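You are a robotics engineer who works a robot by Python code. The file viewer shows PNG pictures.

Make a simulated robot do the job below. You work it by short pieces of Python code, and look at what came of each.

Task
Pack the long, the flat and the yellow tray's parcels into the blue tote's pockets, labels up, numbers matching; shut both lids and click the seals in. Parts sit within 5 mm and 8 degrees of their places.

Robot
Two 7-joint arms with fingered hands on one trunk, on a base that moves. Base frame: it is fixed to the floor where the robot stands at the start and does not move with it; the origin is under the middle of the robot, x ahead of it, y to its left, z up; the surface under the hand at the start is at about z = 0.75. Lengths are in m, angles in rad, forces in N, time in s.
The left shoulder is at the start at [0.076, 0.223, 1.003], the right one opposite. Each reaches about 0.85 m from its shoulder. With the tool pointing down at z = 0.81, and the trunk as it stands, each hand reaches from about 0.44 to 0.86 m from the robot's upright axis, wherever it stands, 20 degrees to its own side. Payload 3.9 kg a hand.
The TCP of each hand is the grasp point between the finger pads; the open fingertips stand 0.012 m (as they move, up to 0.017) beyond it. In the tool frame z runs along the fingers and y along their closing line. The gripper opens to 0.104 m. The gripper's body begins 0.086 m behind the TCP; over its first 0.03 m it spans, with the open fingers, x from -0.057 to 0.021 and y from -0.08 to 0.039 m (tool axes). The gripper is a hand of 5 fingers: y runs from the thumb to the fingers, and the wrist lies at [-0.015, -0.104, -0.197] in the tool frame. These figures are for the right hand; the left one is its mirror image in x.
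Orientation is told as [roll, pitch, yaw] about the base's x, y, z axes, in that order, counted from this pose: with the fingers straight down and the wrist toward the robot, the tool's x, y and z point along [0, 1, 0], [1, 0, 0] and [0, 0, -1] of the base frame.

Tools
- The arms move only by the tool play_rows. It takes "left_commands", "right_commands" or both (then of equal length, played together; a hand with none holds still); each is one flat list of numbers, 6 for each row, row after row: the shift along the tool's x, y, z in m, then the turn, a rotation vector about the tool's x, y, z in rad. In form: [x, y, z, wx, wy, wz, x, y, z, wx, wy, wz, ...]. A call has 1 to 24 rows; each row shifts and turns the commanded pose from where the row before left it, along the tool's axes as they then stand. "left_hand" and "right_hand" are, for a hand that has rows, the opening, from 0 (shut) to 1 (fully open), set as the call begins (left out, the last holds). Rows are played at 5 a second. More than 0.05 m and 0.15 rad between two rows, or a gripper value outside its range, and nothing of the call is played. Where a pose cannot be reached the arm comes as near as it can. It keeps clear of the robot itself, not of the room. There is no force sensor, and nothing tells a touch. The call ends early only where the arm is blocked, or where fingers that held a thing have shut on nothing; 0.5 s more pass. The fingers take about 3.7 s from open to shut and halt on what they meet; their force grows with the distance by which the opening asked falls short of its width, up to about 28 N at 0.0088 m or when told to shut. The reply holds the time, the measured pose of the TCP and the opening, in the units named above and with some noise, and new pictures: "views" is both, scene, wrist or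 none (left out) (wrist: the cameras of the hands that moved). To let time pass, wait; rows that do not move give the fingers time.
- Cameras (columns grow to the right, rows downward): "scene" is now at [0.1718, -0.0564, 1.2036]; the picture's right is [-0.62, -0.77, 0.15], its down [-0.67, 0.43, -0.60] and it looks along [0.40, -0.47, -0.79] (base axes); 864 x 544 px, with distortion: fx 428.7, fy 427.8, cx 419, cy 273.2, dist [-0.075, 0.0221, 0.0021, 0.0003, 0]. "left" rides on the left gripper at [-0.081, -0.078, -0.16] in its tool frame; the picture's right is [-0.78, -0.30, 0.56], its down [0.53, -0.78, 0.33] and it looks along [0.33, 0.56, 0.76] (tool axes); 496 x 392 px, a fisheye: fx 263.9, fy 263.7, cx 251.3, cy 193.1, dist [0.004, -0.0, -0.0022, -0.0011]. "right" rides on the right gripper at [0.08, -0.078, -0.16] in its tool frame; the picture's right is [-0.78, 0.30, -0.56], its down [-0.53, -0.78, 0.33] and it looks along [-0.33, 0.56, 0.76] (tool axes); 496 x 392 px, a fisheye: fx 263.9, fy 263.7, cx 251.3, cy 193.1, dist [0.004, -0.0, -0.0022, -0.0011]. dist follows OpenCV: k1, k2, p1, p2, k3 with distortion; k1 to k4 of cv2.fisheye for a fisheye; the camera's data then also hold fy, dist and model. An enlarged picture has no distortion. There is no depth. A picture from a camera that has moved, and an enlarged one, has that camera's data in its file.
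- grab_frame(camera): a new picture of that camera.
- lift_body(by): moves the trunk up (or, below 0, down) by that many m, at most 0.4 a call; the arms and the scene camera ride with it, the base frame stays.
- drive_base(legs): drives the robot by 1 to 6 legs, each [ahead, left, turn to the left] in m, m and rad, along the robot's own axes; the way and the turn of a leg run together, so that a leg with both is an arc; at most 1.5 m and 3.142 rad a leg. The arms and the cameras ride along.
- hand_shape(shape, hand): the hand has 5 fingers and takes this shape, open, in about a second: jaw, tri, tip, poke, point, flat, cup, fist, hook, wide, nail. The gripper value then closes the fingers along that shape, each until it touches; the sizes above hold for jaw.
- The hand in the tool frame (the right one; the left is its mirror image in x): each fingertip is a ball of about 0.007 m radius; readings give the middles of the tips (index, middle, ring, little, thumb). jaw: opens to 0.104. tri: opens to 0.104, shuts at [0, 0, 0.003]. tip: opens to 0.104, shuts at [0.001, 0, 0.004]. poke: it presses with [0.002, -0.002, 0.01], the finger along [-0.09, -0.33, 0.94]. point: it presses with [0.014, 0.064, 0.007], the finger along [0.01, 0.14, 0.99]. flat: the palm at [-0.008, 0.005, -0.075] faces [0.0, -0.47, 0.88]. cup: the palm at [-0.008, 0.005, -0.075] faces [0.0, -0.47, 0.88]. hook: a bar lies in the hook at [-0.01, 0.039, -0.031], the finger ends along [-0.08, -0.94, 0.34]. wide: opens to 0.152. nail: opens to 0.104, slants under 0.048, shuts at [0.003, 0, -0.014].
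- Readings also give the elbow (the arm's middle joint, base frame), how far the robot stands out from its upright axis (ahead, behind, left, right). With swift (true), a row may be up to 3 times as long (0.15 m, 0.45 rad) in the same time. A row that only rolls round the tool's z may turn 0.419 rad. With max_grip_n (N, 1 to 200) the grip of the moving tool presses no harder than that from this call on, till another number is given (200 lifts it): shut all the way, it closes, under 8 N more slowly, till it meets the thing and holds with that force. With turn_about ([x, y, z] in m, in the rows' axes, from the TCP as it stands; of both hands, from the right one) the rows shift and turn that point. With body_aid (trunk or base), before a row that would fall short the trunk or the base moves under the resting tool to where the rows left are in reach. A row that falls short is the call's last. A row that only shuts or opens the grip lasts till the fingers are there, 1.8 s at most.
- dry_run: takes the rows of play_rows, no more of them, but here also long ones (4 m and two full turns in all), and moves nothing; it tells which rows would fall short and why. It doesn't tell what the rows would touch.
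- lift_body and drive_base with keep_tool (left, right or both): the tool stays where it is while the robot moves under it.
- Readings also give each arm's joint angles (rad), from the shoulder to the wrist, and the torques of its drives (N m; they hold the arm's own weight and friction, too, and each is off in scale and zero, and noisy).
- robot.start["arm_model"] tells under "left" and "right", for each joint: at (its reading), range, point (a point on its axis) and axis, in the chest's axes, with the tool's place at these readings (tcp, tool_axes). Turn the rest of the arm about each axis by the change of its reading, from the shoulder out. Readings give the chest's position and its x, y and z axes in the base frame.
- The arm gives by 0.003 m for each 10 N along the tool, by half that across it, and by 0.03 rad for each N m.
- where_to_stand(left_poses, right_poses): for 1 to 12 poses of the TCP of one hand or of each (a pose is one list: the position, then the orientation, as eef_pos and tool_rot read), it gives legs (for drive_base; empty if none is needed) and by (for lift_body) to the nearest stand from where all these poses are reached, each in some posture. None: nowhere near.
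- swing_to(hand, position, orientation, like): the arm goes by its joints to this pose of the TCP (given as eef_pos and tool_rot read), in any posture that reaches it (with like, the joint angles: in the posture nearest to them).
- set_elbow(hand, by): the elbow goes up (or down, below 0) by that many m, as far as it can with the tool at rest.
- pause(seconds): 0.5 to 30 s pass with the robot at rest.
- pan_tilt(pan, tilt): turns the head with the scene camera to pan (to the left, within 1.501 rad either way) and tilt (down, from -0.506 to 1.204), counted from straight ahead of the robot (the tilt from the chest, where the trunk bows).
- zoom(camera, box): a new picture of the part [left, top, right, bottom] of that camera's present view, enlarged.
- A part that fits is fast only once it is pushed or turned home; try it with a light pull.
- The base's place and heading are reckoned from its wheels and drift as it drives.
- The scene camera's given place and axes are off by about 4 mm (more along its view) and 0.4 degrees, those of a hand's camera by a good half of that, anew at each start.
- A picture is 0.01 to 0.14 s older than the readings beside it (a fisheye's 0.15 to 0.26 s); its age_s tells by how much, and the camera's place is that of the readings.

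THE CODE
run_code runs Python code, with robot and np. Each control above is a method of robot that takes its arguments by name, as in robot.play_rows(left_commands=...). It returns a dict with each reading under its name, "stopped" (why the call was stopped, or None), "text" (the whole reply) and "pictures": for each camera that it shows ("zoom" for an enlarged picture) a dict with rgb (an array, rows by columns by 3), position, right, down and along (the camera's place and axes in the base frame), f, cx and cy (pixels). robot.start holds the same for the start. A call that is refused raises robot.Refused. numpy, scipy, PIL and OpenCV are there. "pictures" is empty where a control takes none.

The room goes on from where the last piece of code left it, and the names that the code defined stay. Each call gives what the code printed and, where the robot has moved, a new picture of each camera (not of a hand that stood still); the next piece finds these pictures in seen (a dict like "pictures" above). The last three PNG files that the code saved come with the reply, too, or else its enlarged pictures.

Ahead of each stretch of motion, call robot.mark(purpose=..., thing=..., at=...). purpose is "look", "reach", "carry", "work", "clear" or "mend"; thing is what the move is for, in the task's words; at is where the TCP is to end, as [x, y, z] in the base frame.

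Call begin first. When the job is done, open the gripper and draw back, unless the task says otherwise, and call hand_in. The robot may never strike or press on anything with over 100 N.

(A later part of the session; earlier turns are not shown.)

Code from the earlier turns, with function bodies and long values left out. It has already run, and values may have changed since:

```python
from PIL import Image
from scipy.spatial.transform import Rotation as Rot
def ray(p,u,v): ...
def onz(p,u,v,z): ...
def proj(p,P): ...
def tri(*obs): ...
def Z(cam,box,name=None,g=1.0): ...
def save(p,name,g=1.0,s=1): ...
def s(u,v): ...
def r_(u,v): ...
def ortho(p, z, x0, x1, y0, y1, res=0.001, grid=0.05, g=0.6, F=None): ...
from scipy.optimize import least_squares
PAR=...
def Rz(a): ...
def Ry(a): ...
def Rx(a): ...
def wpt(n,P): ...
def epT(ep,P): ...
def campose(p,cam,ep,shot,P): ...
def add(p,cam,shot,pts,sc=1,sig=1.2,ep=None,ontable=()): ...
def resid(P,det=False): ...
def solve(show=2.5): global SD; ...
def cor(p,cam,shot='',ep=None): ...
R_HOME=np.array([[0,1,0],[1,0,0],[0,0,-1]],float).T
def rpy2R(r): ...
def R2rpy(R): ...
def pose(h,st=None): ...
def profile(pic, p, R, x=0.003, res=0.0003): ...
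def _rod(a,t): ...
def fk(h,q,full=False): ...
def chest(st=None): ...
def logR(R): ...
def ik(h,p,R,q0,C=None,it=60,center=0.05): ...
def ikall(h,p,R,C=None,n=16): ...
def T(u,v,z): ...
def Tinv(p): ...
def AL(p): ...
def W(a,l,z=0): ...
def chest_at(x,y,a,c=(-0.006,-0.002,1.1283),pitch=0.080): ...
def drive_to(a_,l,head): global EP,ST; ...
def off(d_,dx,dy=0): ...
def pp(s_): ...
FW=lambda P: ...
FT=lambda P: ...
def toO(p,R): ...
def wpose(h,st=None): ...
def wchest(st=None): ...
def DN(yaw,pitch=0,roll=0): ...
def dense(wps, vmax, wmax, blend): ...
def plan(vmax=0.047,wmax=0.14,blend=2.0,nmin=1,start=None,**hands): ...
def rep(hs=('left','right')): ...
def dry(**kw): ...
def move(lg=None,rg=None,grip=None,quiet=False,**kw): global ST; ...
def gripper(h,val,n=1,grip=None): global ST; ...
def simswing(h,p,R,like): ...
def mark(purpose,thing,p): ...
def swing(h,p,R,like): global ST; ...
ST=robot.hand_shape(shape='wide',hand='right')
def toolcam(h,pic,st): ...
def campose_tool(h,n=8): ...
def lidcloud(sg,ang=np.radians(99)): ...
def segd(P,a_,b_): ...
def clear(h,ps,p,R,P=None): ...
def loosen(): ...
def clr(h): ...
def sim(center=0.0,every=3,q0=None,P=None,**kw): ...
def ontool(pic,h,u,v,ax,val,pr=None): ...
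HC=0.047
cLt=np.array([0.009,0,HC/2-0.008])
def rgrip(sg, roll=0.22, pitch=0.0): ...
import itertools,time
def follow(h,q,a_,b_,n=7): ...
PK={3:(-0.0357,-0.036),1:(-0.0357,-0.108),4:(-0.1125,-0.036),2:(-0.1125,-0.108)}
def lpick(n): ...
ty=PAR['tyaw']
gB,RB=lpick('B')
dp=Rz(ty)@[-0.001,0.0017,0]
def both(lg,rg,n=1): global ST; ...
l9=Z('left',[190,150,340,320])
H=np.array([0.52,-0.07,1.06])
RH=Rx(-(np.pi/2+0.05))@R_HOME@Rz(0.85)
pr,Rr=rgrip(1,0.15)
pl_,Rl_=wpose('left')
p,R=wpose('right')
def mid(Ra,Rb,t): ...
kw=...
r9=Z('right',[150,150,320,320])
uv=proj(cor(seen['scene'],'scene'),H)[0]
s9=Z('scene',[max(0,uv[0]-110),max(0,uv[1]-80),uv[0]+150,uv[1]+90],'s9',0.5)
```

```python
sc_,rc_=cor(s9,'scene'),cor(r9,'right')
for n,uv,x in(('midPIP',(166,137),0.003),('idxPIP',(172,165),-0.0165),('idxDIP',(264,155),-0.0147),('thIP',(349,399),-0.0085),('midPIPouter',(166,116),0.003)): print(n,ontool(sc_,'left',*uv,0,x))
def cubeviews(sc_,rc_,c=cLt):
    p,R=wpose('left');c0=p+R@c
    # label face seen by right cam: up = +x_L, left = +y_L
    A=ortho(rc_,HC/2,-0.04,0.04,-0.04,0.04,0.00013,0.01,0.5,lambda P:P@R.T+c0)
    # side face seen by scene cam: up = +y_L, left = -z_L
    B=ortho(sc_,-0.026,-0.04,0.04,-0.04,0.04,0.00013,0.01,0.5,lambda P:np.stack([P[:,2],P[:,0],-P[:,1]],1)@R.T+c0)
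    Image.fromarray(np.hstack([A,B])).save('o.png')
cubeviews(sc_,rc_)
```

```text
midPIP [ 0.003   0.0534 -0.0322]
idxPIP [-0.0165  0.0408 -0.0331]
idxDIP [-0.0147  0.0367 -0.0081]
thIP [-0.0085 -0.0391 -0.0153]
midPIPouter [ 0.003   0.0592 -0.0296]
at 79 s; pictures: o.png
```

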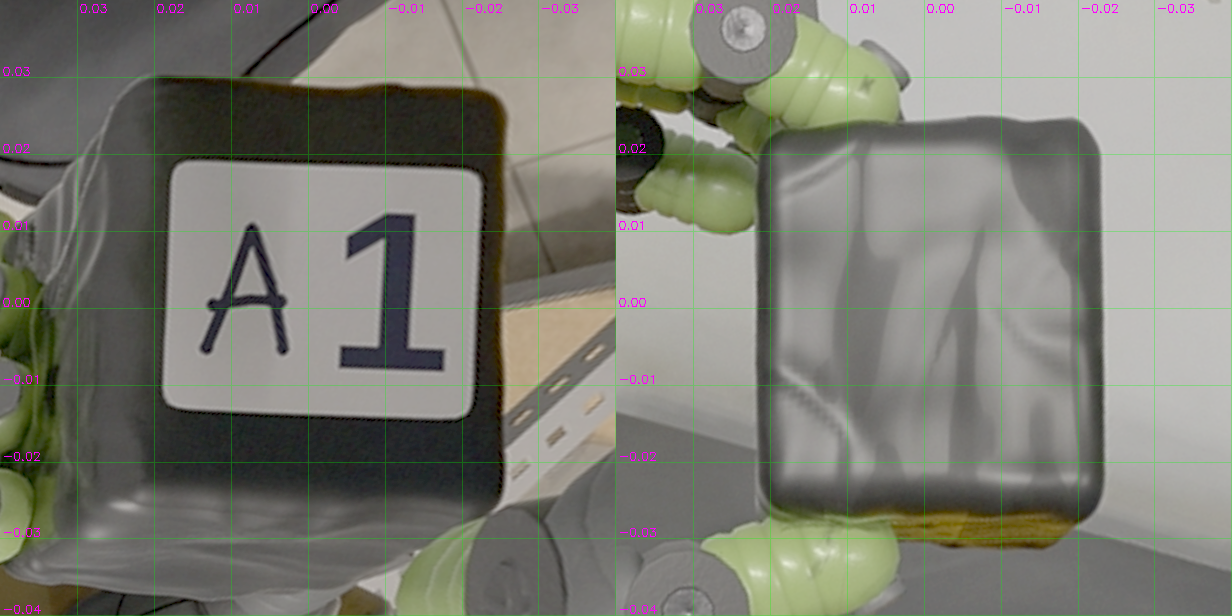

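```python
HC=0.045
R0c=np.array([[0,1,0],[1,0,0],[0,0,-1]],float).T   # upright tool axes in the cube frame
def take(dc,rz,pitch,roll,depth,xo=0.005):
    global Gc,GR
    p,R=wpose('left');c=p+R@(cLt+dc);Rc=R@Rz(rz)@R0c
    GR=DN(0).T@DN(0,pitch,-roll);Gc=np.array([xo,0,-(HC/2-depth)])
    mark('reach','parcel in the left hand',c+Rc@Gc)
    move(right=[(c+Rc@(Gc+[0,0,-0.03]),Rc@GR,0.6),(c+Rc@Gc,Rc@GR,0.35)],blend=1.2)
    p,R=wpose('left');c=p+R@(cLt+dc);p2,R2=wpose('right');print('off',Rc.T@(p2-c)-Gc,logR((Rc@GR).T@R2))
    return c,Rc
c1,Rc1=take(np.array([0.001,-0.001,0.0007]),-0.035,-0.19,0.13,0.0145)
s9=Z('scene',[170,80,380,240],'s9',0.5)
r9=Z('right',[170,150,340,320]);save(r9,'r9',0.5,2)
l9=Z('left',[190,150,340,320]);save(l9,'l9',0.5,2)
```

```text
right AL [0.5215 0.0983 1.06  ] tote [-0.1114  0.4663  1.06  ] rpy [ 1.198  0.722 -0.298] w 0.0708 q [ 2.    1.   -1.84  1.97  1.77 -0.62  2.02] elb [ 0.38 -0.37  1.18]
clock 80.3 stopped None
off [-0.0024  0.001   0.    ] [ 0.0024 -0.0015 -0.0018]
at 80 s; pictures: scene, right, s9.png, r9.png, l9.png
```

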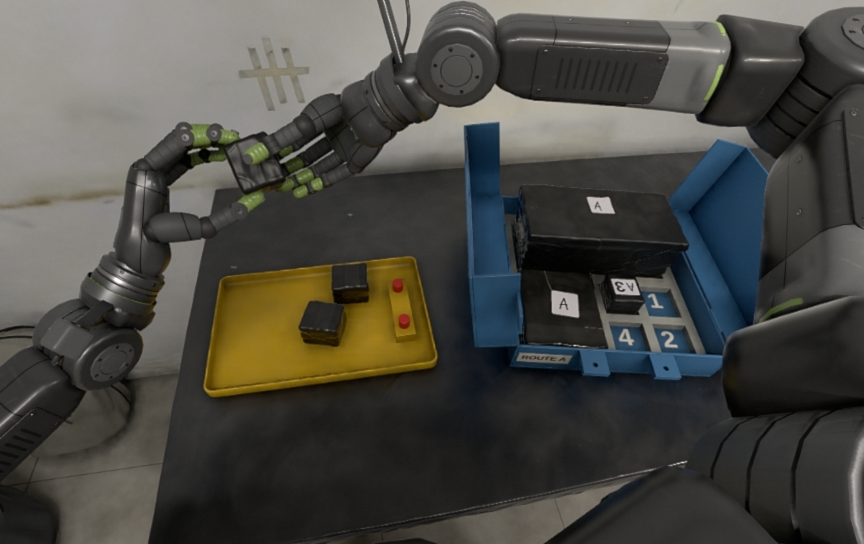

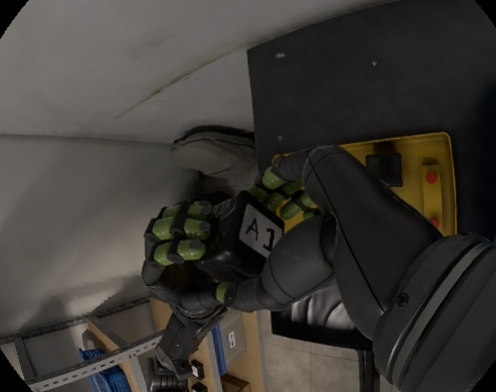

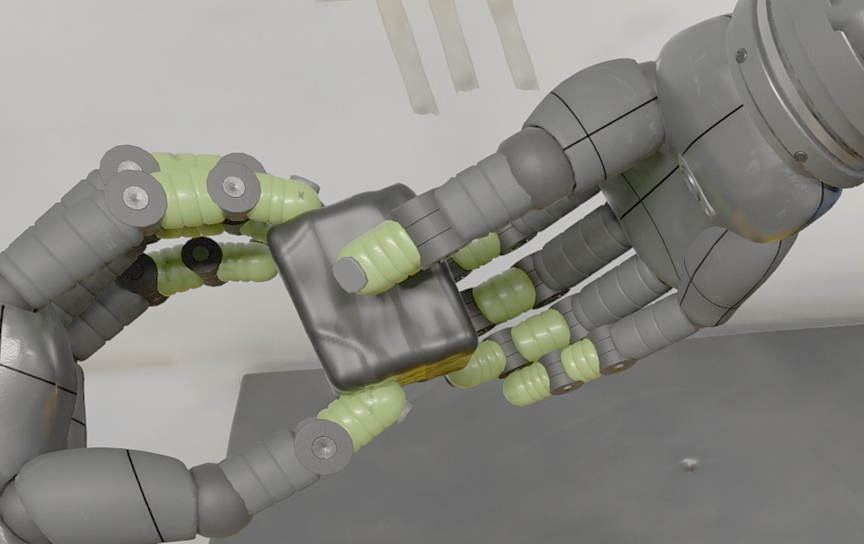

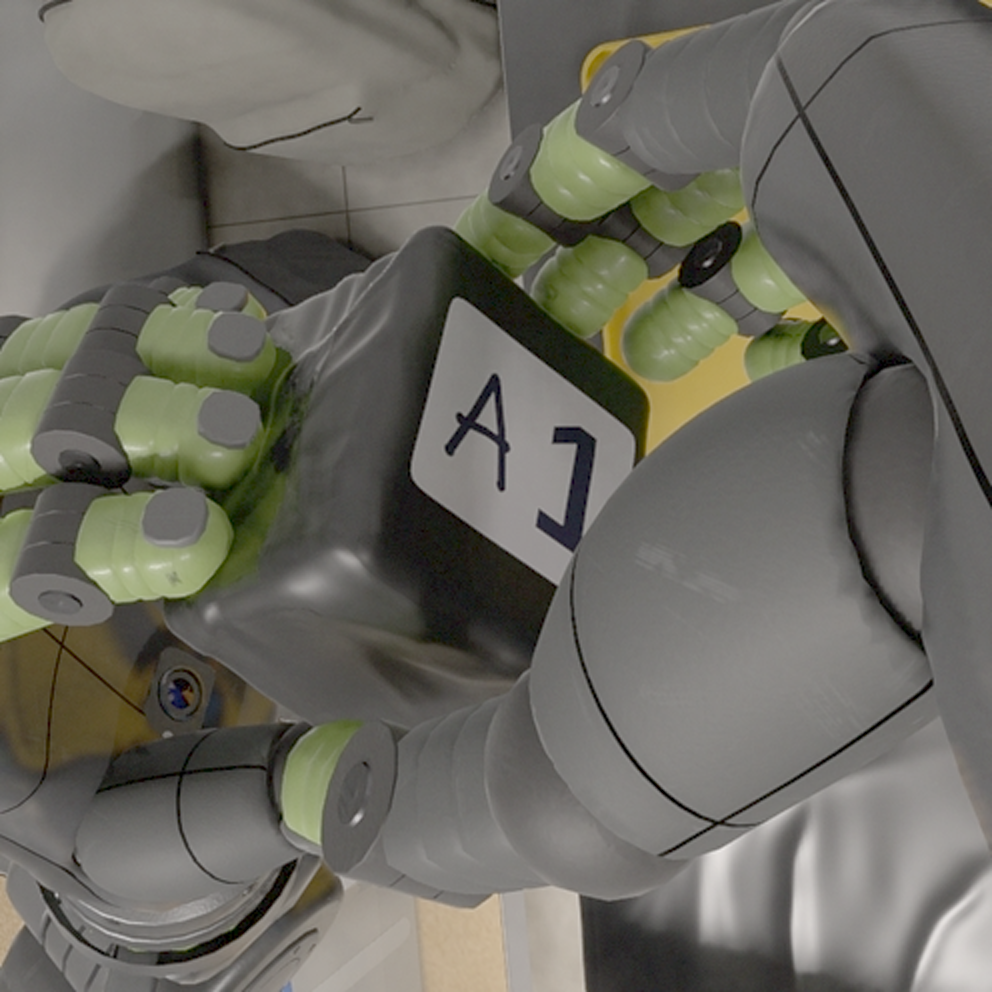

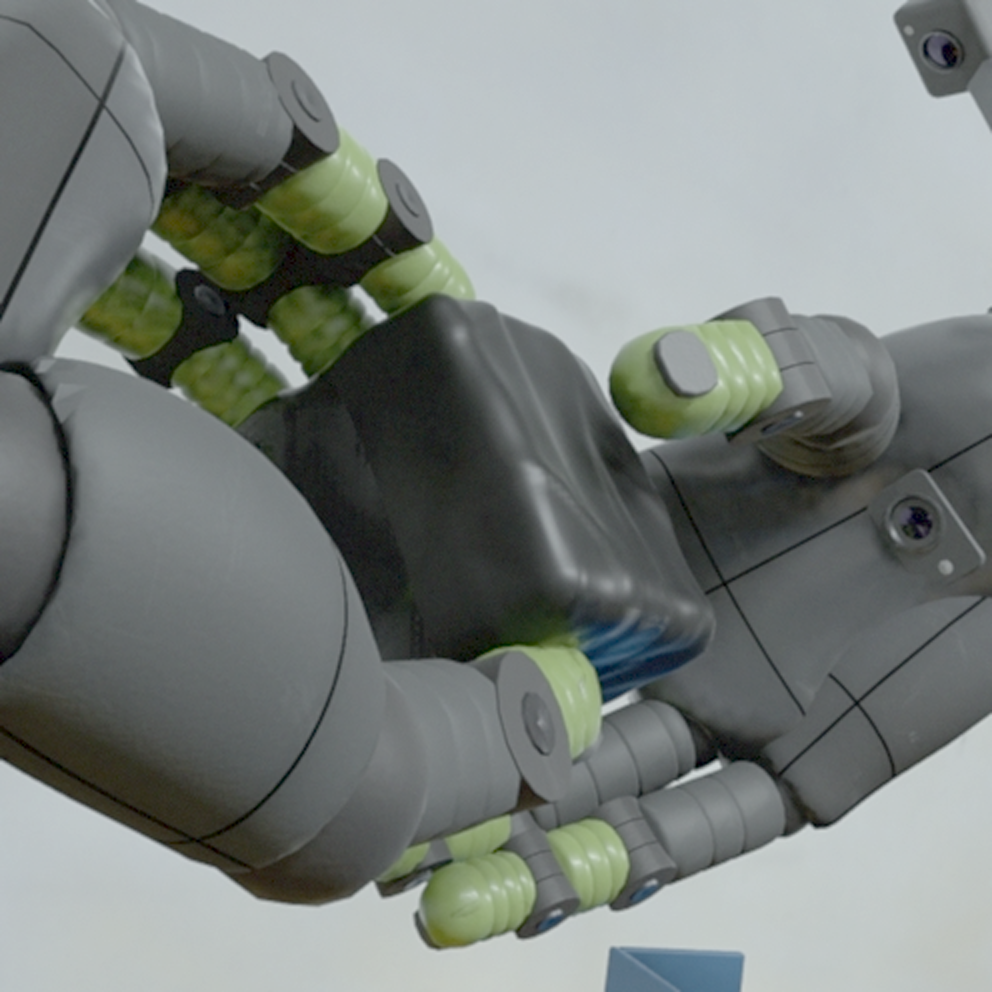

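```python
gripper('right',0.26,1)
ra_=Z('right',[170,150,340,320])
gripper('left',0.62,1)
rb_=Z('right',[170,150,340,320]);save(np.hstack([r9['rgb'],ra_['rgb'],rb_['rgb']]),'r9',0.5,1.25)
s9=Z('scene',[170,80,380,240],'s9',0.5)
l9=Z('left',[190,150,340,320]);save(l9,'l9',0.5,2)
```

```text
right w 0.0483 [[0.0068, 0.0344, 0.004], [-0.0112, 0.0349, 0.0043], [-0.0285, 0.0363, 0.0005], [-0.0422, 0.0298, -0.011], [0.0, -0.0331, 0.0029]] clock 81.6 None
left w 0.0662 [[-0.0062, 0.0407, 0.0045], [0.0111, 0.0406, 0.0032], [0.0278, 0.0397, -0.0002], [0.0422, 0.0414, -0.0121], [0.0003, -0.0407, 0.0036]] clock 83.0 None
at 83 s; pictures: scene, right, left, r9.png, s9.png, l9.png
```

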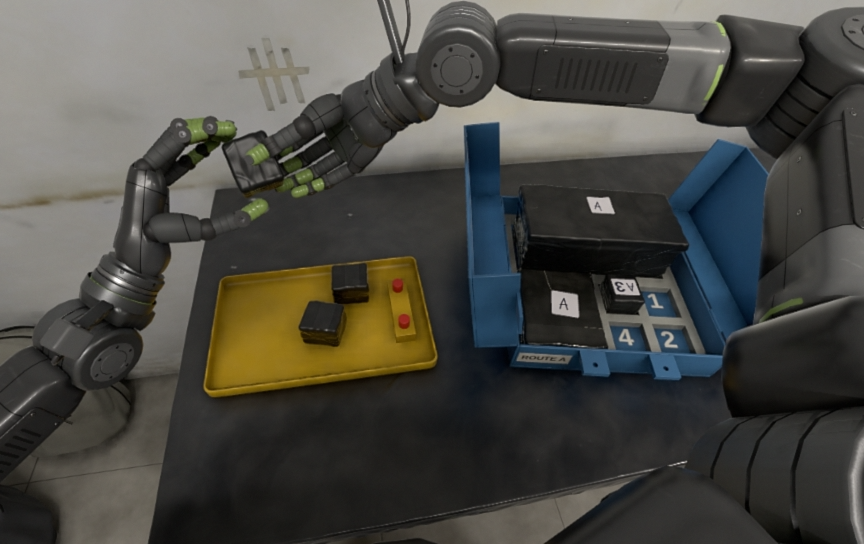

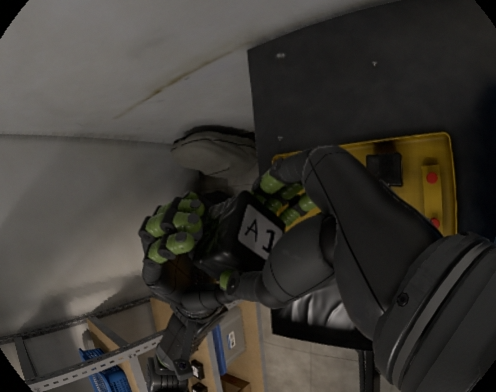

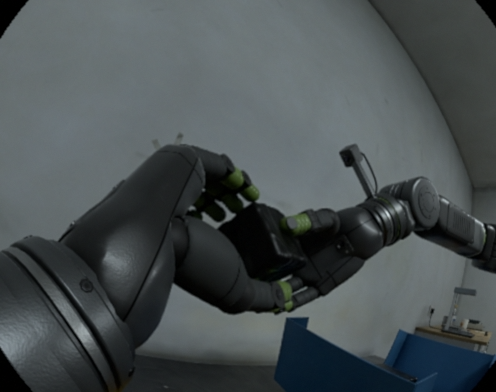

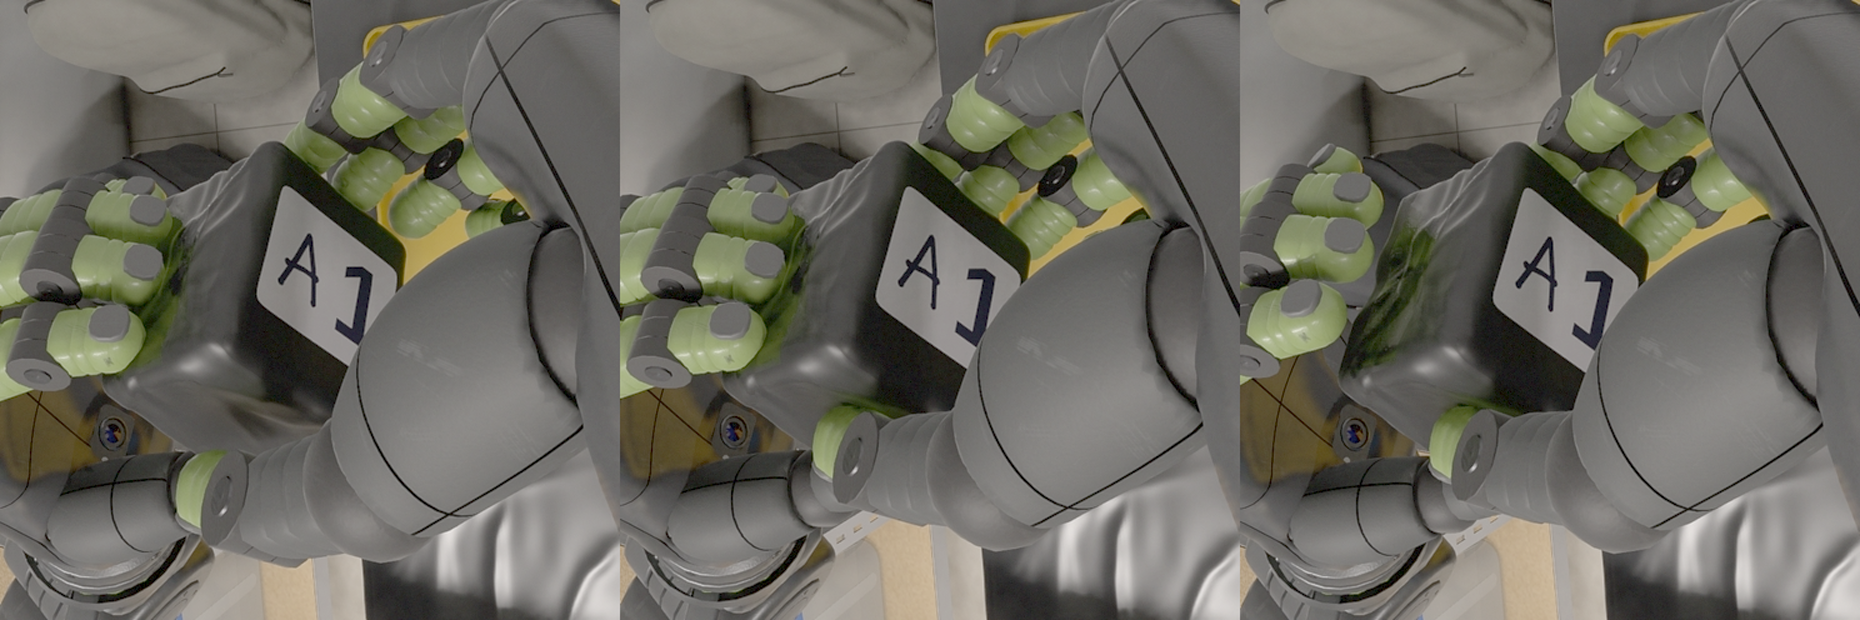

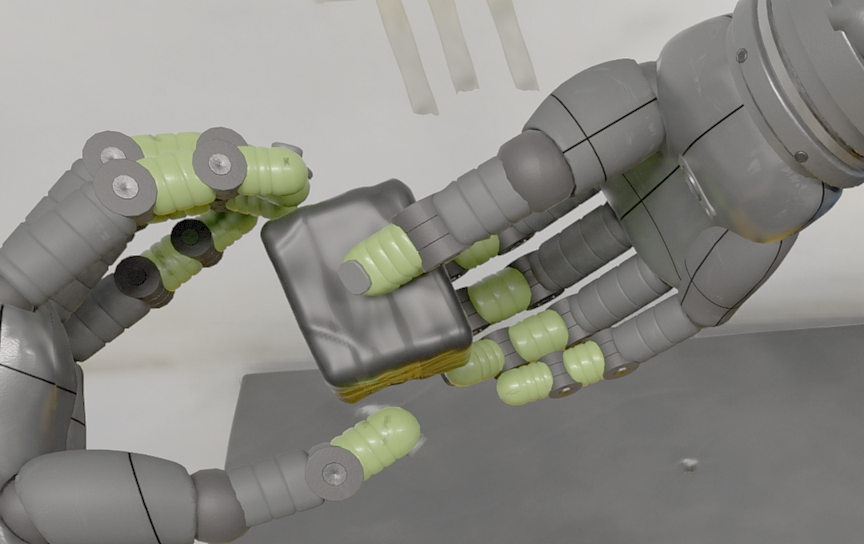

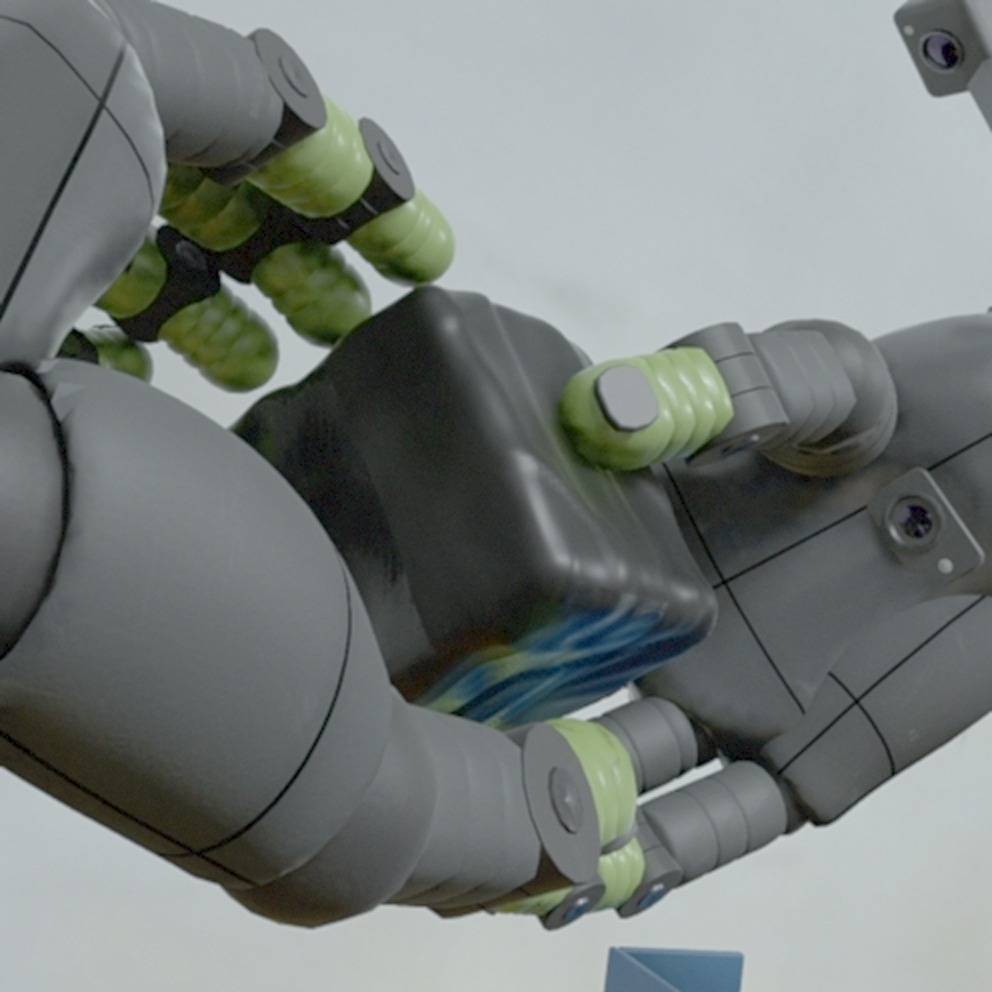

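```python
HD=np.array([0.0248,0.0275,0.0225]);RC=0.004
def srays(pic,cam,pts,sc=1,dx=0,shot='',h='right'):
    c_=cor(pic,cam,shot);p,R=wpose(h);out=[]
    for u,v in pts:
        o,d_=ray(c_,(u-dx+.5)/sc-.5,(v+.5)/sc-.5);out.append((R.T@(o-p),R.T@d_))
    return out
def fitcube(rays,c0,R0,sr=0.15):
    O=np.array([r[0] for r in rays]);D=np.array([r[1] for r in rays])
    def f(x):
        c=c0+x[:3];R=R0@Rot.from_rotvec(x[3:]).as_matrix()
        t=((c-O)*D).sum(1)[:,None]+np.linspace(-0.05,0.05,801)
        P=(O[:,None]+t[...,None]*D[:,None]-c)@R;q=np.abs(P)-(HD-RC)
        sd=np.linalg.norm(np.maximum(q,0),axis=-1)+np.minimum(q.max(-1),0)-RC
        return np.r_[sd.min(1)/0.001,x[:3]/0.005,x[3:]/sr]
    r=least_squares(f,np.zeros(6),diff_step=None,x_scale=[.001]*3+[.03]*3,loss='soft_l1')
    print('d',r.x.round(4),'res mm',r.fun[:-6].round(1),'sd',np.sqrt(np.diag(np.linalg.inv(r.jac.T@r.jac))).round(4))
    return c0+r.x[:3],R0@Rot.from_rotvec(r.x[3:]).as_matrix()
RY=srays(s9,'scene',[(262,232),(280,282),(310,352),(328,386),(345,402),(400,385),(472,340),(455,290),(413,195),(395,180),(350,190),(290,210)])
RY+=srays(l9,'left',[(425,286),(470,292),(545,322),(585,355),(680,535),(716,615),(700,652),(620,692),(520,722),(350,335),(260,408)],2)
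RY+=srays(rb_,'right',[(1524,142),(1580,190),(1640,245),(1460,172),(1408,192),(1372,290),(1339,380),(1380,420),(1425,452)],1.25,1240)
cI,RI=fitcube(RY,-GR.T@Gc,GR.T)
def hold(u,v,z):
    R=DN(ty)@RI.T;return T(u,v,z)-R@cI,R
print(R2rpy(hold(0,0,0)[1])-[0,0,ty])
def carry_kw(k,nxt,du=0):
    p,R=wpose('right');pl_,Rl_=wpose('left');ph,Rh=hold(PK[k][0]+du,PK[k][1],0.803);n_=Rl_[:,2]
    kw=dict(right=[(p+n_*0.04,R,0.7),(T(-0.045,0.12,1.05),mid(R,Rh,0.55)),(ph+Rz(ty)@[-0.008,0.03,0.16],mid(R,Rh,0.95)),(ph+Rz(ty)@[-0.004,0,0.045],Rh),(ph,Rh,0.45)])
    if nxt:
        g_,Rg_=lpick(nxt);kw['left']=[(pl_-n_*0.025,Rl_,0.5),(g_+[0,0.01,0.89],Rg_),(g_+[0,0,0.83],Rg_,0.6)]
    return kw
kw=carry_kw(1,'D',-0.004);sim(**kw);dry(**kw)
```

```text
d [ 0.0027  0.0005 -0.0015 -0.0824  0.0258  0.0098] res mm [ 0.2  0.6  0.5  0.8  1.6  0.1  0.2  0.5 -0.6  1.4  2.2  1.5 -1.3  0.2  0.8 -0.6  0.2  2.7  5.1  4.  -0.  -0.3 -0.2  2.   1.2  0.7  1.1  2.3  0.1
 -0.3  1.2  2.2] sd [0.0004 0.0006 0.0006 0.0297 0.0282 0.0264]
[-0.1555 -0.1075  0.0136]
right 0 [-0.111  0.466  1.06 ] [ 1.99  1.   -1.84  1.96  1.78 -0.61  2.02] 0.0 mg 0.55 [ 0.38 -0.37  1.18] clr 0.15
right 3 [-0.086  0.402  1.061] [ 2.01  1.16 -1.81  1.96  1.89 -0.77  1.78] 0.0 mg 0.56 [ 0.34 -0.41  1.17] clr 0.108
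right 6 [-0.066  0.27   1.056] [ 2.17  1.41 -1.8   2.    1.81 -1.18  1.52] 0.0 mg 0.51 [ 0.28 -0.46  1.16] clr 0.097
right 9 [-0.048  0.136  1.049] [ 2.27  1.62 -1.75  2.01  1.63 -1.51  1.19] 0.0 mg 0.5 [ 0.23 -0.49  1.12] clr 0.126
right 12 [-0.046  0.01   1.005] [ 2.26  1.91 -1.72  2.13  1.3  -1.58  0.8 ] 0.0 mg 0.39 [ 0.15 -0.5   1.07] clr 0.132
right 15 [-0.046 -0.086  0.929] [ 2.18  2.21 -1.85  2.18  0.95 -1.29  0.5 ] 0.0 mg 0.34 [ 0.06 -0.49  1.03] clr 0.096
right 18 [-0.041 -0.106  0.829] [ 2.2   2.29 -2.16  2.08  0.7  -1.    0.52] 0.0 mg 0.27 [ 0.04 -0.48  1.01] clr 0.042
right 20 [-0.039 -0.106  0.81 ] [ 2.22  2.3  -2.23  2.05  0.65 -0.96  0.54] 0.0 mg 0.27 [ 0.04 -0.47  1.  ] clr 0.034
left 0 [-0.133  0.482  1.065] [ 0.99  0.56 -1.19  1.73  0.94  0.44  0.95] 0.0 mg 0.79 [0.15 0.47 0.95] clr 0.301
left 3 [-0.141  0.497  1.056] [ 1.    0.63 -1.19  1.77  0.95  0.39  0.96] 0.0 mg 0.74 [0.13 0.48 0.96] clr 0.317
left 6 [-0.122  0.478  1.019] [ 0.89  0.54 -0.96  1.86  0.96 -0.18  0.77] 0.0 mg 0.65 [0.13 0.46 0.93] clr 0.291
left 9 [-0.101  0.457  0.982] [ 0.92  0.38 -0.9   1.87  0.7  -0.7   0.86] 0.0 mg 0.64 [0.17 0.42 0.93] clr 0.255
left 12 [-0.081  0.436  0.944] [ 1.07  0.21 -1.02  1.76  0.59 -1.08  0.92] 0.0 mg 0.61 [0.22 0.38 0.96] clr 0.207
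left 15 [-0.06   0.416  0.906] [ 1.22 -0.01 -1.15  1.48  0.57 -1.36  0.91] 0.0 mg 0.39 [0.27 0.32 1.  ] clr 0.135
left 18 [-0.048  0.401  0.85 ] [ 1.22 -0.15 -1.25  1.25  0.53 -1.36  0.9 ] 0.0 mg 0.25 [0.28 0.27 1.  ] clr 0.069
left 20 [-0.046  0.398  0.83 ] [ 1.19 -0.16 -1.27  1.22  0.51 -1.32  0.91] 0.0 mg 0.24 [0.27 0.27 0.99] clr 0.054
rows 20 every row is in reach
left fingertips at the last pose, as now bent (base frame): [[0.577, -0.188, 0.825], [0.584, -0.172, 0.825], [0.59, -0.157, 0.829], [0.597, -0.144, 0.841], [0.505, -0.152, 0.826]]
right fingertips at the last pose, as now bent (base frame): [[0.311, -0.613, 0.811], [0.303, -0.627, 0.814], [0.294, -0.641, 0.821], [0.282, -0.648, 0.834], [0.252, -0.582, 0.806]]
at 83 s; pictures: scene
```

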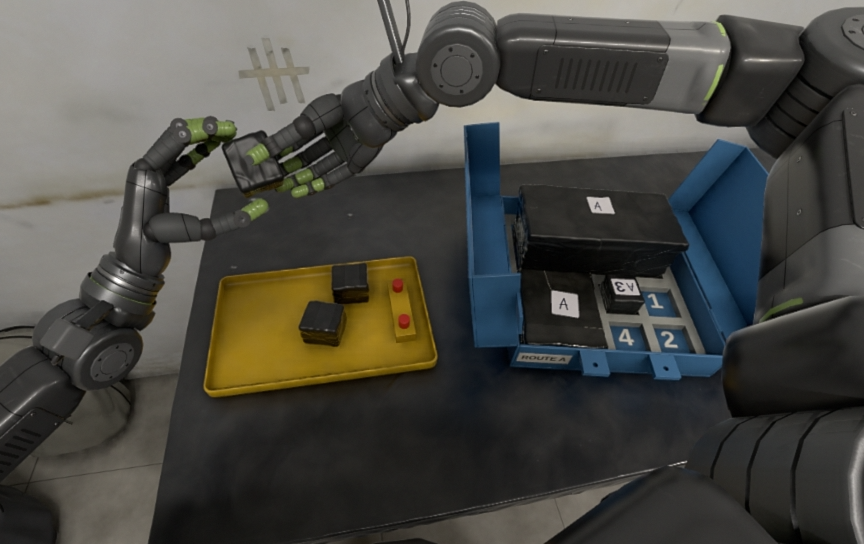

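```python
HD=np.array([0.0255,0.0283,0.0230])
def hold(u,v,z,tilt=0):
    Rc=DN(ty,tilt);R=Rc@RI.T;c=T(u,v,z-0.023)-Rc@[0,0,0.023];return c-R@cI,R
def carry_kw(k,nxt,du=0,tilt=0):
    p,R=wpose('right');pl_,Rl_=wpose('left');ph,Rh=hold(PK[k][0]+du,PK[k][1],0.804,tilt);n_=Rl_[:,2]
    kw=dict(right=[(p+n_*0.04,R,0.7),(T(-0.045,0.12,1.05),mid(R,Rh,0.55)),(ph+Rz(ty)@[-0.004,0.03,0.16],mid(R,Rh,0.95)),(ph+[0,0,0.06],Rh),(ph,Rh,0.45)])
    if nxt:
        g_,Rg_=lpick(nxt);kw['left']=[(pl_-n_*0.025,Rl_,0.5),(g_+[0,0.01,0.89],Rg_),(g_+[0,0,0.83],Rg_,0.6)]
    return kw
kw=carry_kw(1,'D',-0.004,-0.1)
mark('carry','parcel A1',kw['right'][-1][0]-[0,0,0.02])
move(**kw)
r9=Z('right',[150,150,350,350]);save(r9,'r9',0.45,2)
s9=Z('scene',[600,230,740,350],'s9',0.5)
print(ST['right_fingertips'],clr('right'))
```

```text
right AL [ 0.4546 -0.4767  0.8153] tote [-0.0436 -0.1086  0.8153] rpy [-0.156 -0.206 -0.561] w 0.047 q [ 2.12  2.33 -2.22  2.11  0.52 -0.84  0.68] elb [ 0.03 -0.48  1.02]
left AL [0.5676 0.0151 0.8294] tote [-0.0474  0.3961  0.8294] rpy [ 0.003  0.002 -0.393] w 0.0661 q [ 1.37 -0.11 -1.52  1.24  0.72 -1.21  1.08] elb [0.29 0.29 1.04]
clock 87.9 stopped None
[[0.0068, 0.0344, 0.004], [-0.0102, 0.0339, 0.0038], [-0.028, 0.0351, -0.0002], [-0.0422, 0.0298, -0.011], [-0.0008, -0.033, 0.0033]] 0.03273383398662147
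at 88 s; pictures: scene, right, left, r9.png, s9.png
```

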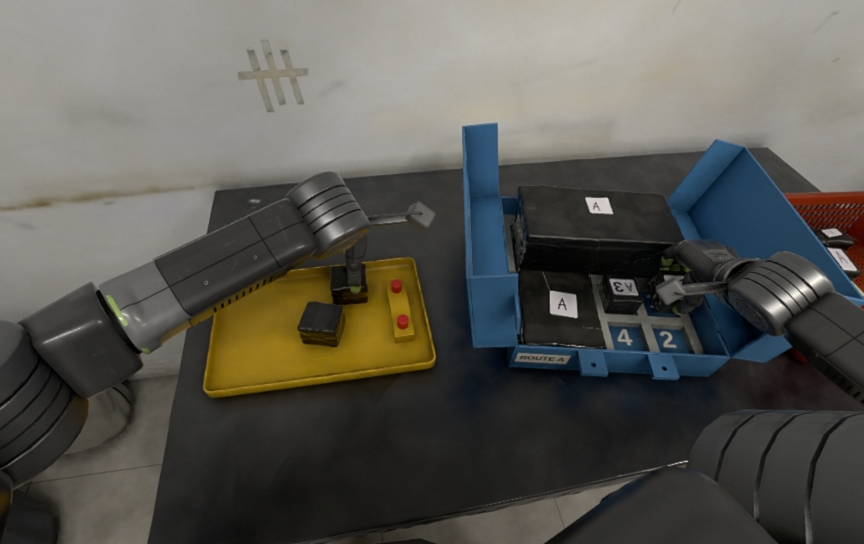

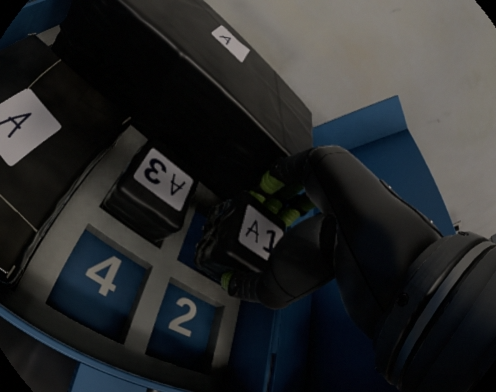

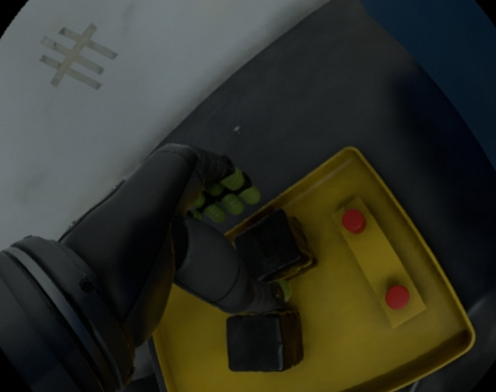

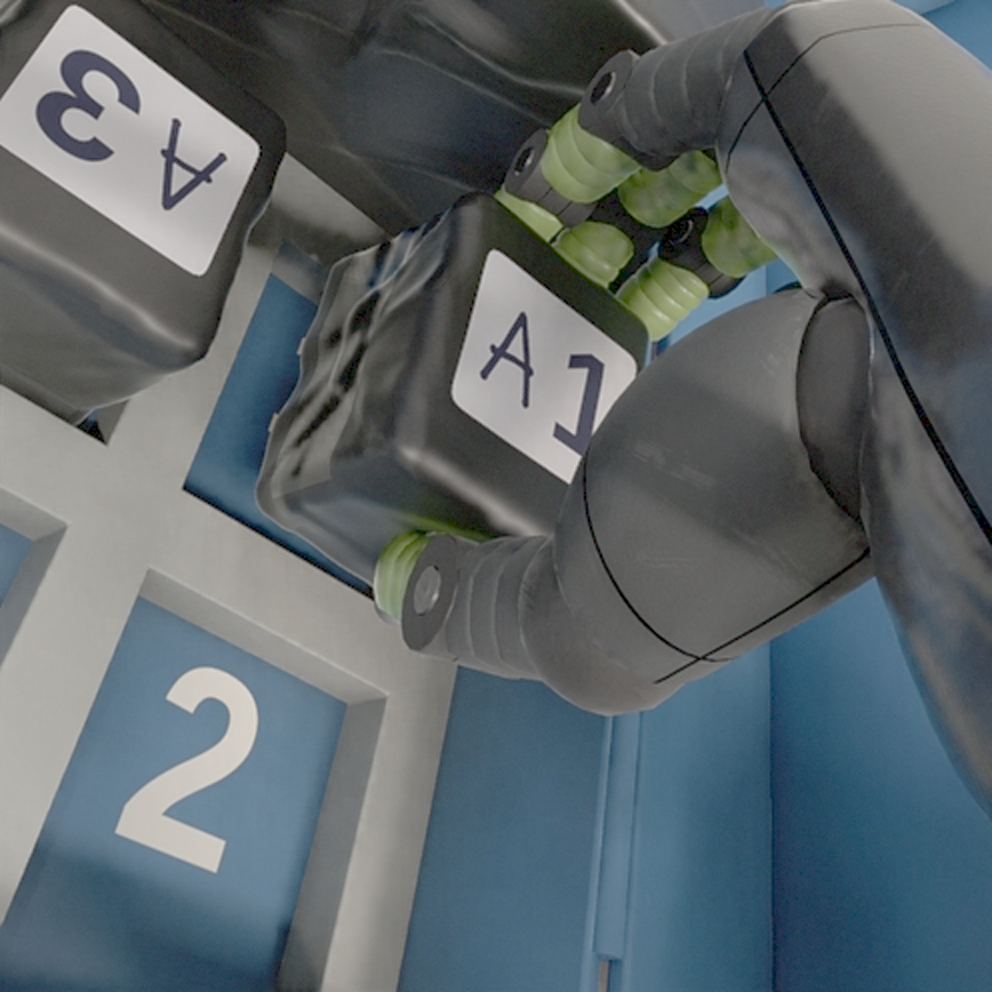

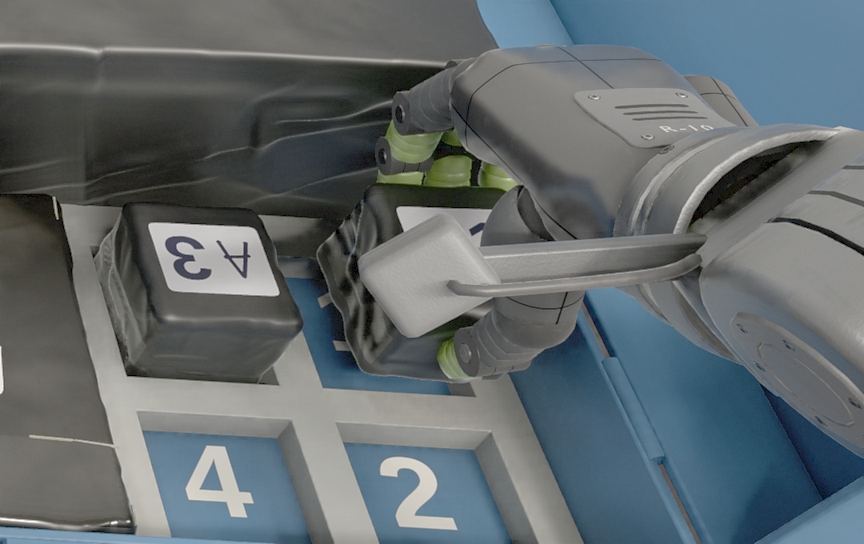

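```python
add(r9,'right',12,dict(p3FR=(106,446),p1FL=(181,489),p4BR=(67,523),p2BL=(147,568),p2BR=(387,696),p1BL=(282,238)),2,0.9)
add(s9,'scene',12,dict(p3FR=(280,384),p1FL=(322,387),p1FR=(477,397),p4BL=(136,410),p4BR=(291,419),p2BL=(335,421),p2BR=(492,431)))
t0=time.time();loosen();solve();ty=PAR['tyaw'];print(time.time()-t0)
RY=srays(r9,'right',[(472,192),(420,226),(370,247),(335,263),(318,315),(292,395),(262,470),(256,500),(290,532),(330,558),(365,582),(540,236),(600,287),(646,332)],2,shot=12)
RY+=srays(s9,'scene',[(372,184),(350,215),(317,252),(330,295),(345,335),(362,370),(400,376),(435,380),(430,186),(490,188)],shot=12)
cI,RI=fitcube(RY,cI,RI,0.04)
def cubestate(k):
    p,R=wpose('right');Rc=R@RI;b=Tinv(p+R@cI+Rc@[0,0,0.023]);print('bottom',b,'minus pocket',b[:2]-PK[k],'rpy',R2rpy(Rc)-[0,0,ty])
    print('PIP outer',Tinv(p+R@[-0.011,0.063,-0.031]),'tips',[Tinv(p+R@np.array(t)).round(3) for t in ST['right_fingertips']]);return b
b=cubestate(1)
print('long face at foam',[Tinv(onz(cor(r9,'right',12),u/2,v/2,PAR['zf']))[:2] for u,v in[(287,152),(395,232)]])
l9=Z('left',[200,170,420,380])
Image.fromarray(ortho(cor(l9,'left'),PAR['A3a_z'],0.44,0.62,-0.21,-0.04,0.0003,0.01,0.5)).save('o.png');print(wpose('left')[0],lpick('D')[0])
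```

```text
rms mm 0.68 []
scene [ 3.5279  2.8855  6.1219  3.3024 -3.5239  7.56  ]
left [-1.444   0.624  -1.4945 -2.8817  1.4199  0.7269]
right [-0.5789  0.3412 -5.482   0.7866  1.0474  0.937 ]
13.950703859329224
d [ 0.0003 -0.0004  0.0033  0.0561  0.0152 -0.0267] res mm [ 0.4 -0.8  0.   0.5 -0.3 -0.7 -0.1 -0.6 -0.2  0.3  0.9 -0.2 -0.1 -0.2  0.5 -0.5  0.6  0.6  0.6 -0.5 -0.7  0.1 -0.2  0.1] sd [0.0007 0.0009 0.0018 0.0384 0.029  0.0262]
bottom [-0.0419 -0.1109  0.7823] minus pocket [-0.0062 -0.0029] rpy [ 0.0142 -0.0427  0.0236]
PIP outer [ 0.0115 -0.1143  0.8598] tips [array([-0.009, -0.102,  0.817]), array([-0.01 , -0.119,  0.82 ]), array([-0.01 , -0.136,  0.827]), array([-0.018, -0.149,  0.838]), array([-0.075, -0.11 ,  0.805])]
long face at foam [array([ 0.0164, -0.0726]), array([ 0.018 , -0.1064])]
[ 0.5405 -0.1741  0.8294] [ 0.5428 -0.1729  0.    ]
at 88 s; pictures: o.png
```

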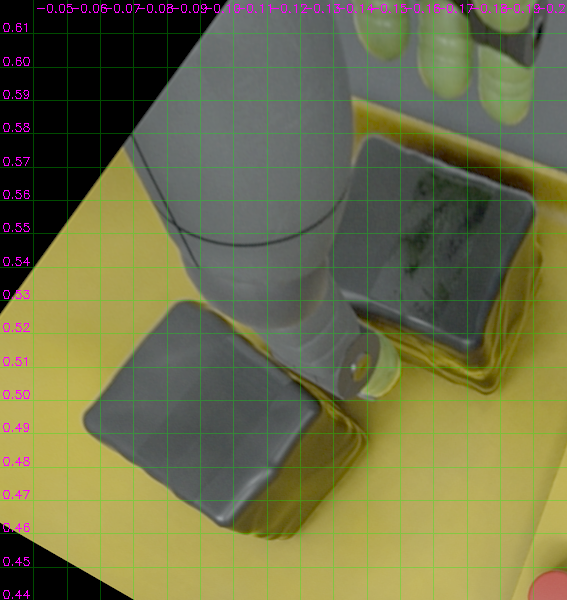

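```python
def lower(du,dv,dz,drot,nxt,pre=0.005,dl=(0,0,0)):
    p,R=wpose('right');b=p+R@cI+R@RI@[0,0,0.023];Q=Rot.from_rotvec(Rz(ty)@np.array(drot,float)).as_matrix()
    p2=b+Q@(p-b)+Rz(ty)@[du,dv,0];R2=Q@R
    kw=dict(right=[(p2+[0,0,-pre],R2,0.2),(p2+[0,0,dz],R2,0.17)])
    if nxt: g_,Rg_=lpick(nxt);kw['left']=[(g_+dl+[0,0,0.7925],Rg_,0.35)]
    move(blend=1.0,**kw)
lower(0.0047,0.002,-0.022,[-0.03,-0.04,-0.02],'D')
cubestate(1);print(ST['right_fingertips'],wpose('left')[0])
r9=Z('right',[150,150,350,350]);save(r9,'r9',0.45,2)
s9=Z('scene',[600,230,740,350],'s9',0.5)
```

```text
right AL [ 0.4596 -0.4736  0.7914] tote [-0.0396 -0.1045  0.7914] rpy [-0.192 -0.25  -0.57 ] w 0.047 q [ 2.15  2.32 -2.34  2.09  0.32 -0.8   0.82] elb [ 0.03 -0.47  1.01]
left AL [0.5703 0.0185 0.7926] tote [-0.0457  0.3998  0.7926] rpy [ 0.001  0.002 -0.391] w 0.0661 q [ 1.31 -0.12 -1.55  1.18  0.68 -1.14  1.08] elb [0.28 0.28 1.02]
clock 90.2 stopped None
bottom [-0.0366 -0.1079  0.7586] minus pocket [-0.0009  0.0001] rpy [-0.0214 -0.0863  0.0088]
PIP outer [ 0.0134 -0.1094  0.8385] tips [array([-0.005, -0.099,  0.795]), array([-0.006, -0.115,  0.798]), array([-0.007, -0.132,  0.805]), array([-0.015, -0.144,  0.817]), array([-0.07 , -0.106,  0.781])]
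[[0.0068, 0.0344, 0.004], [-0.0102, 0.0339, 0.0038], [-0.028, 0.0351, -0.0002], [-0.0422, 0.0298, -0.011], [-0.001, -0.0323, 0.0029]] [ 0.5441 -0.1718  0.7926]
at 90 s; pictures: scene, right, left, r9.png, s9.png
```

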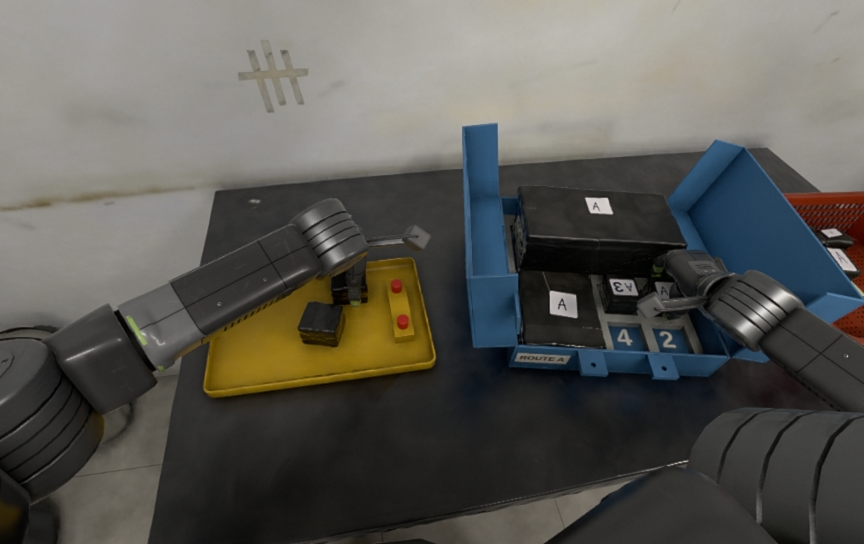

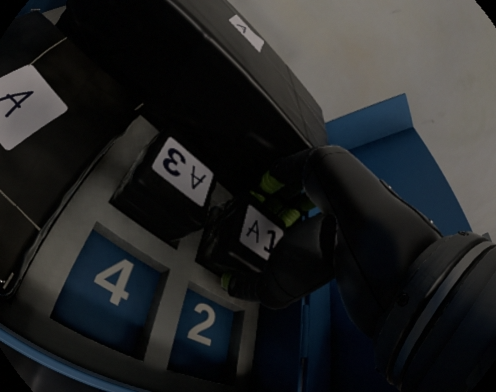

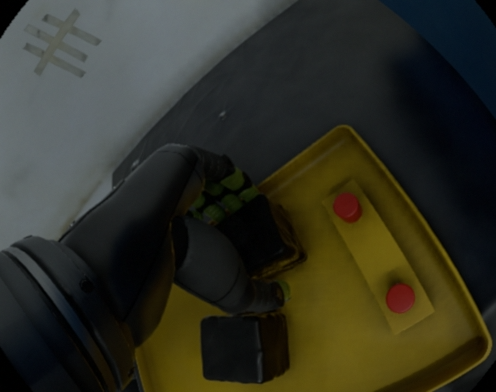

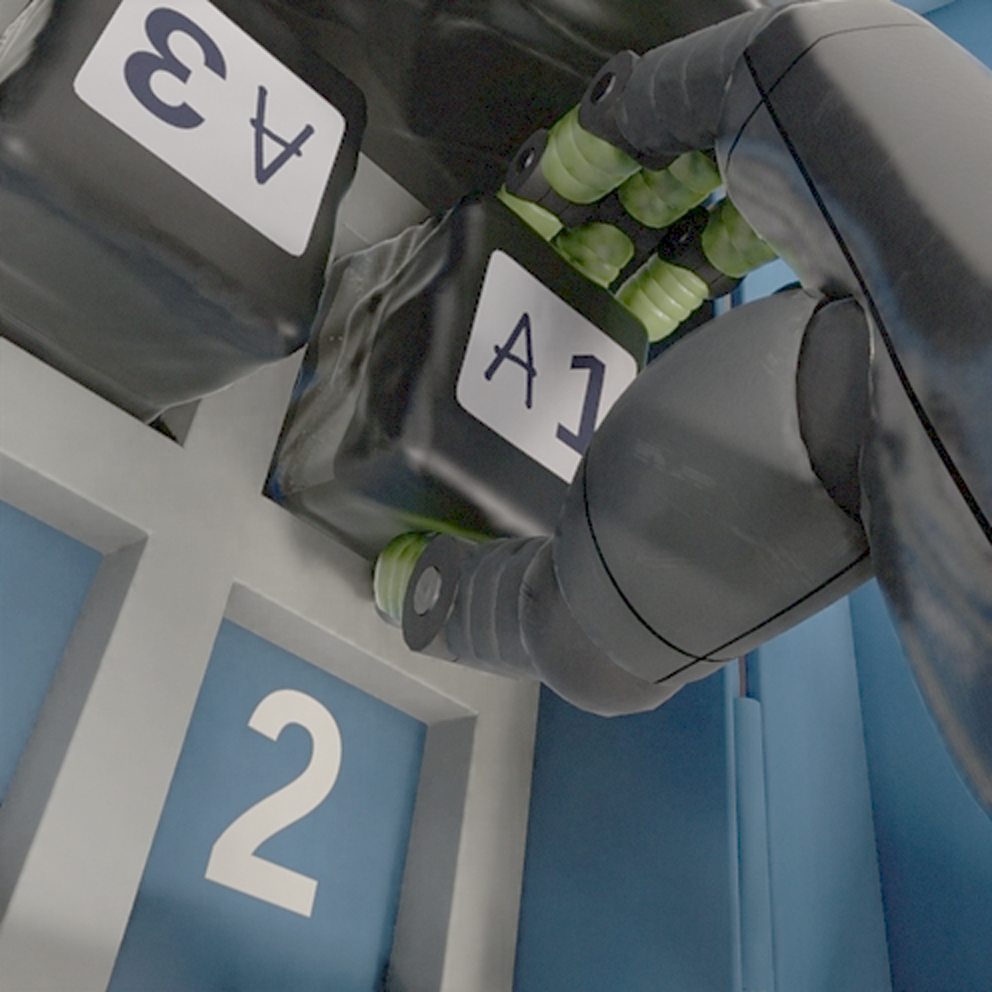

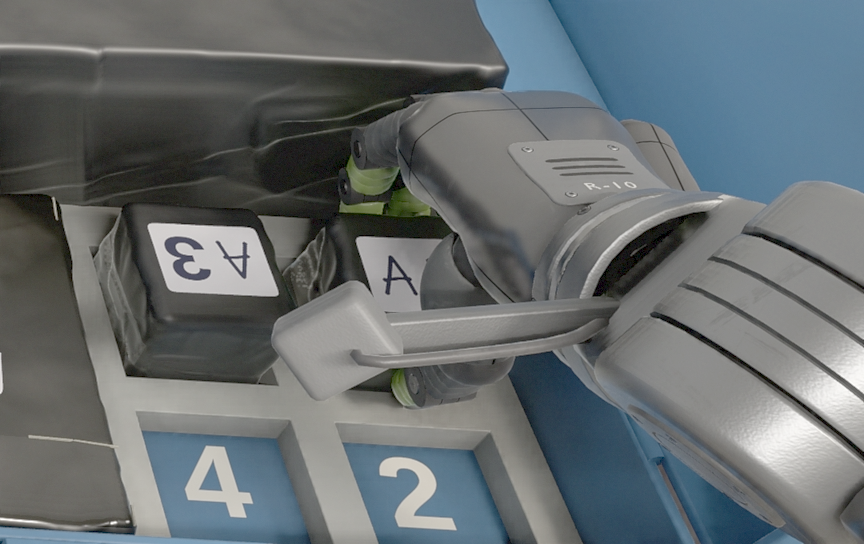

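```python
mark('reach',"third parcel of the yellow tray",wpose('left')[0])
both(0.3,0.395)
r9=Z('right',[150,150,350,350]);save(r9,'r9',0.45,2)
l9=Z('left',[190,150,340,320]);save(l9,'l9',0.5,2)
```

```text
left 0.0414 [[-0.0049, 0.0292, 0.0046], [0.0108, 0.0297, 0.0036], [0.0272, 0.0293, 0.0004], [0.042, 0.0247, -0.0125], [-0.0019, -0.0309, 0.0021]]
right 0.0635 [[0.0071, 0.0372, 0.0034], [-0.0101, 0.0419, 0.0047], [-0.0284, 0.0393, -0.0003], [-0.0421, 0.04, -0.0117], [-0.0003, -0.039, 0.0029]]
91.5 None
at 91 s; pictures: scene, right, left, r9.png, l9.png
```

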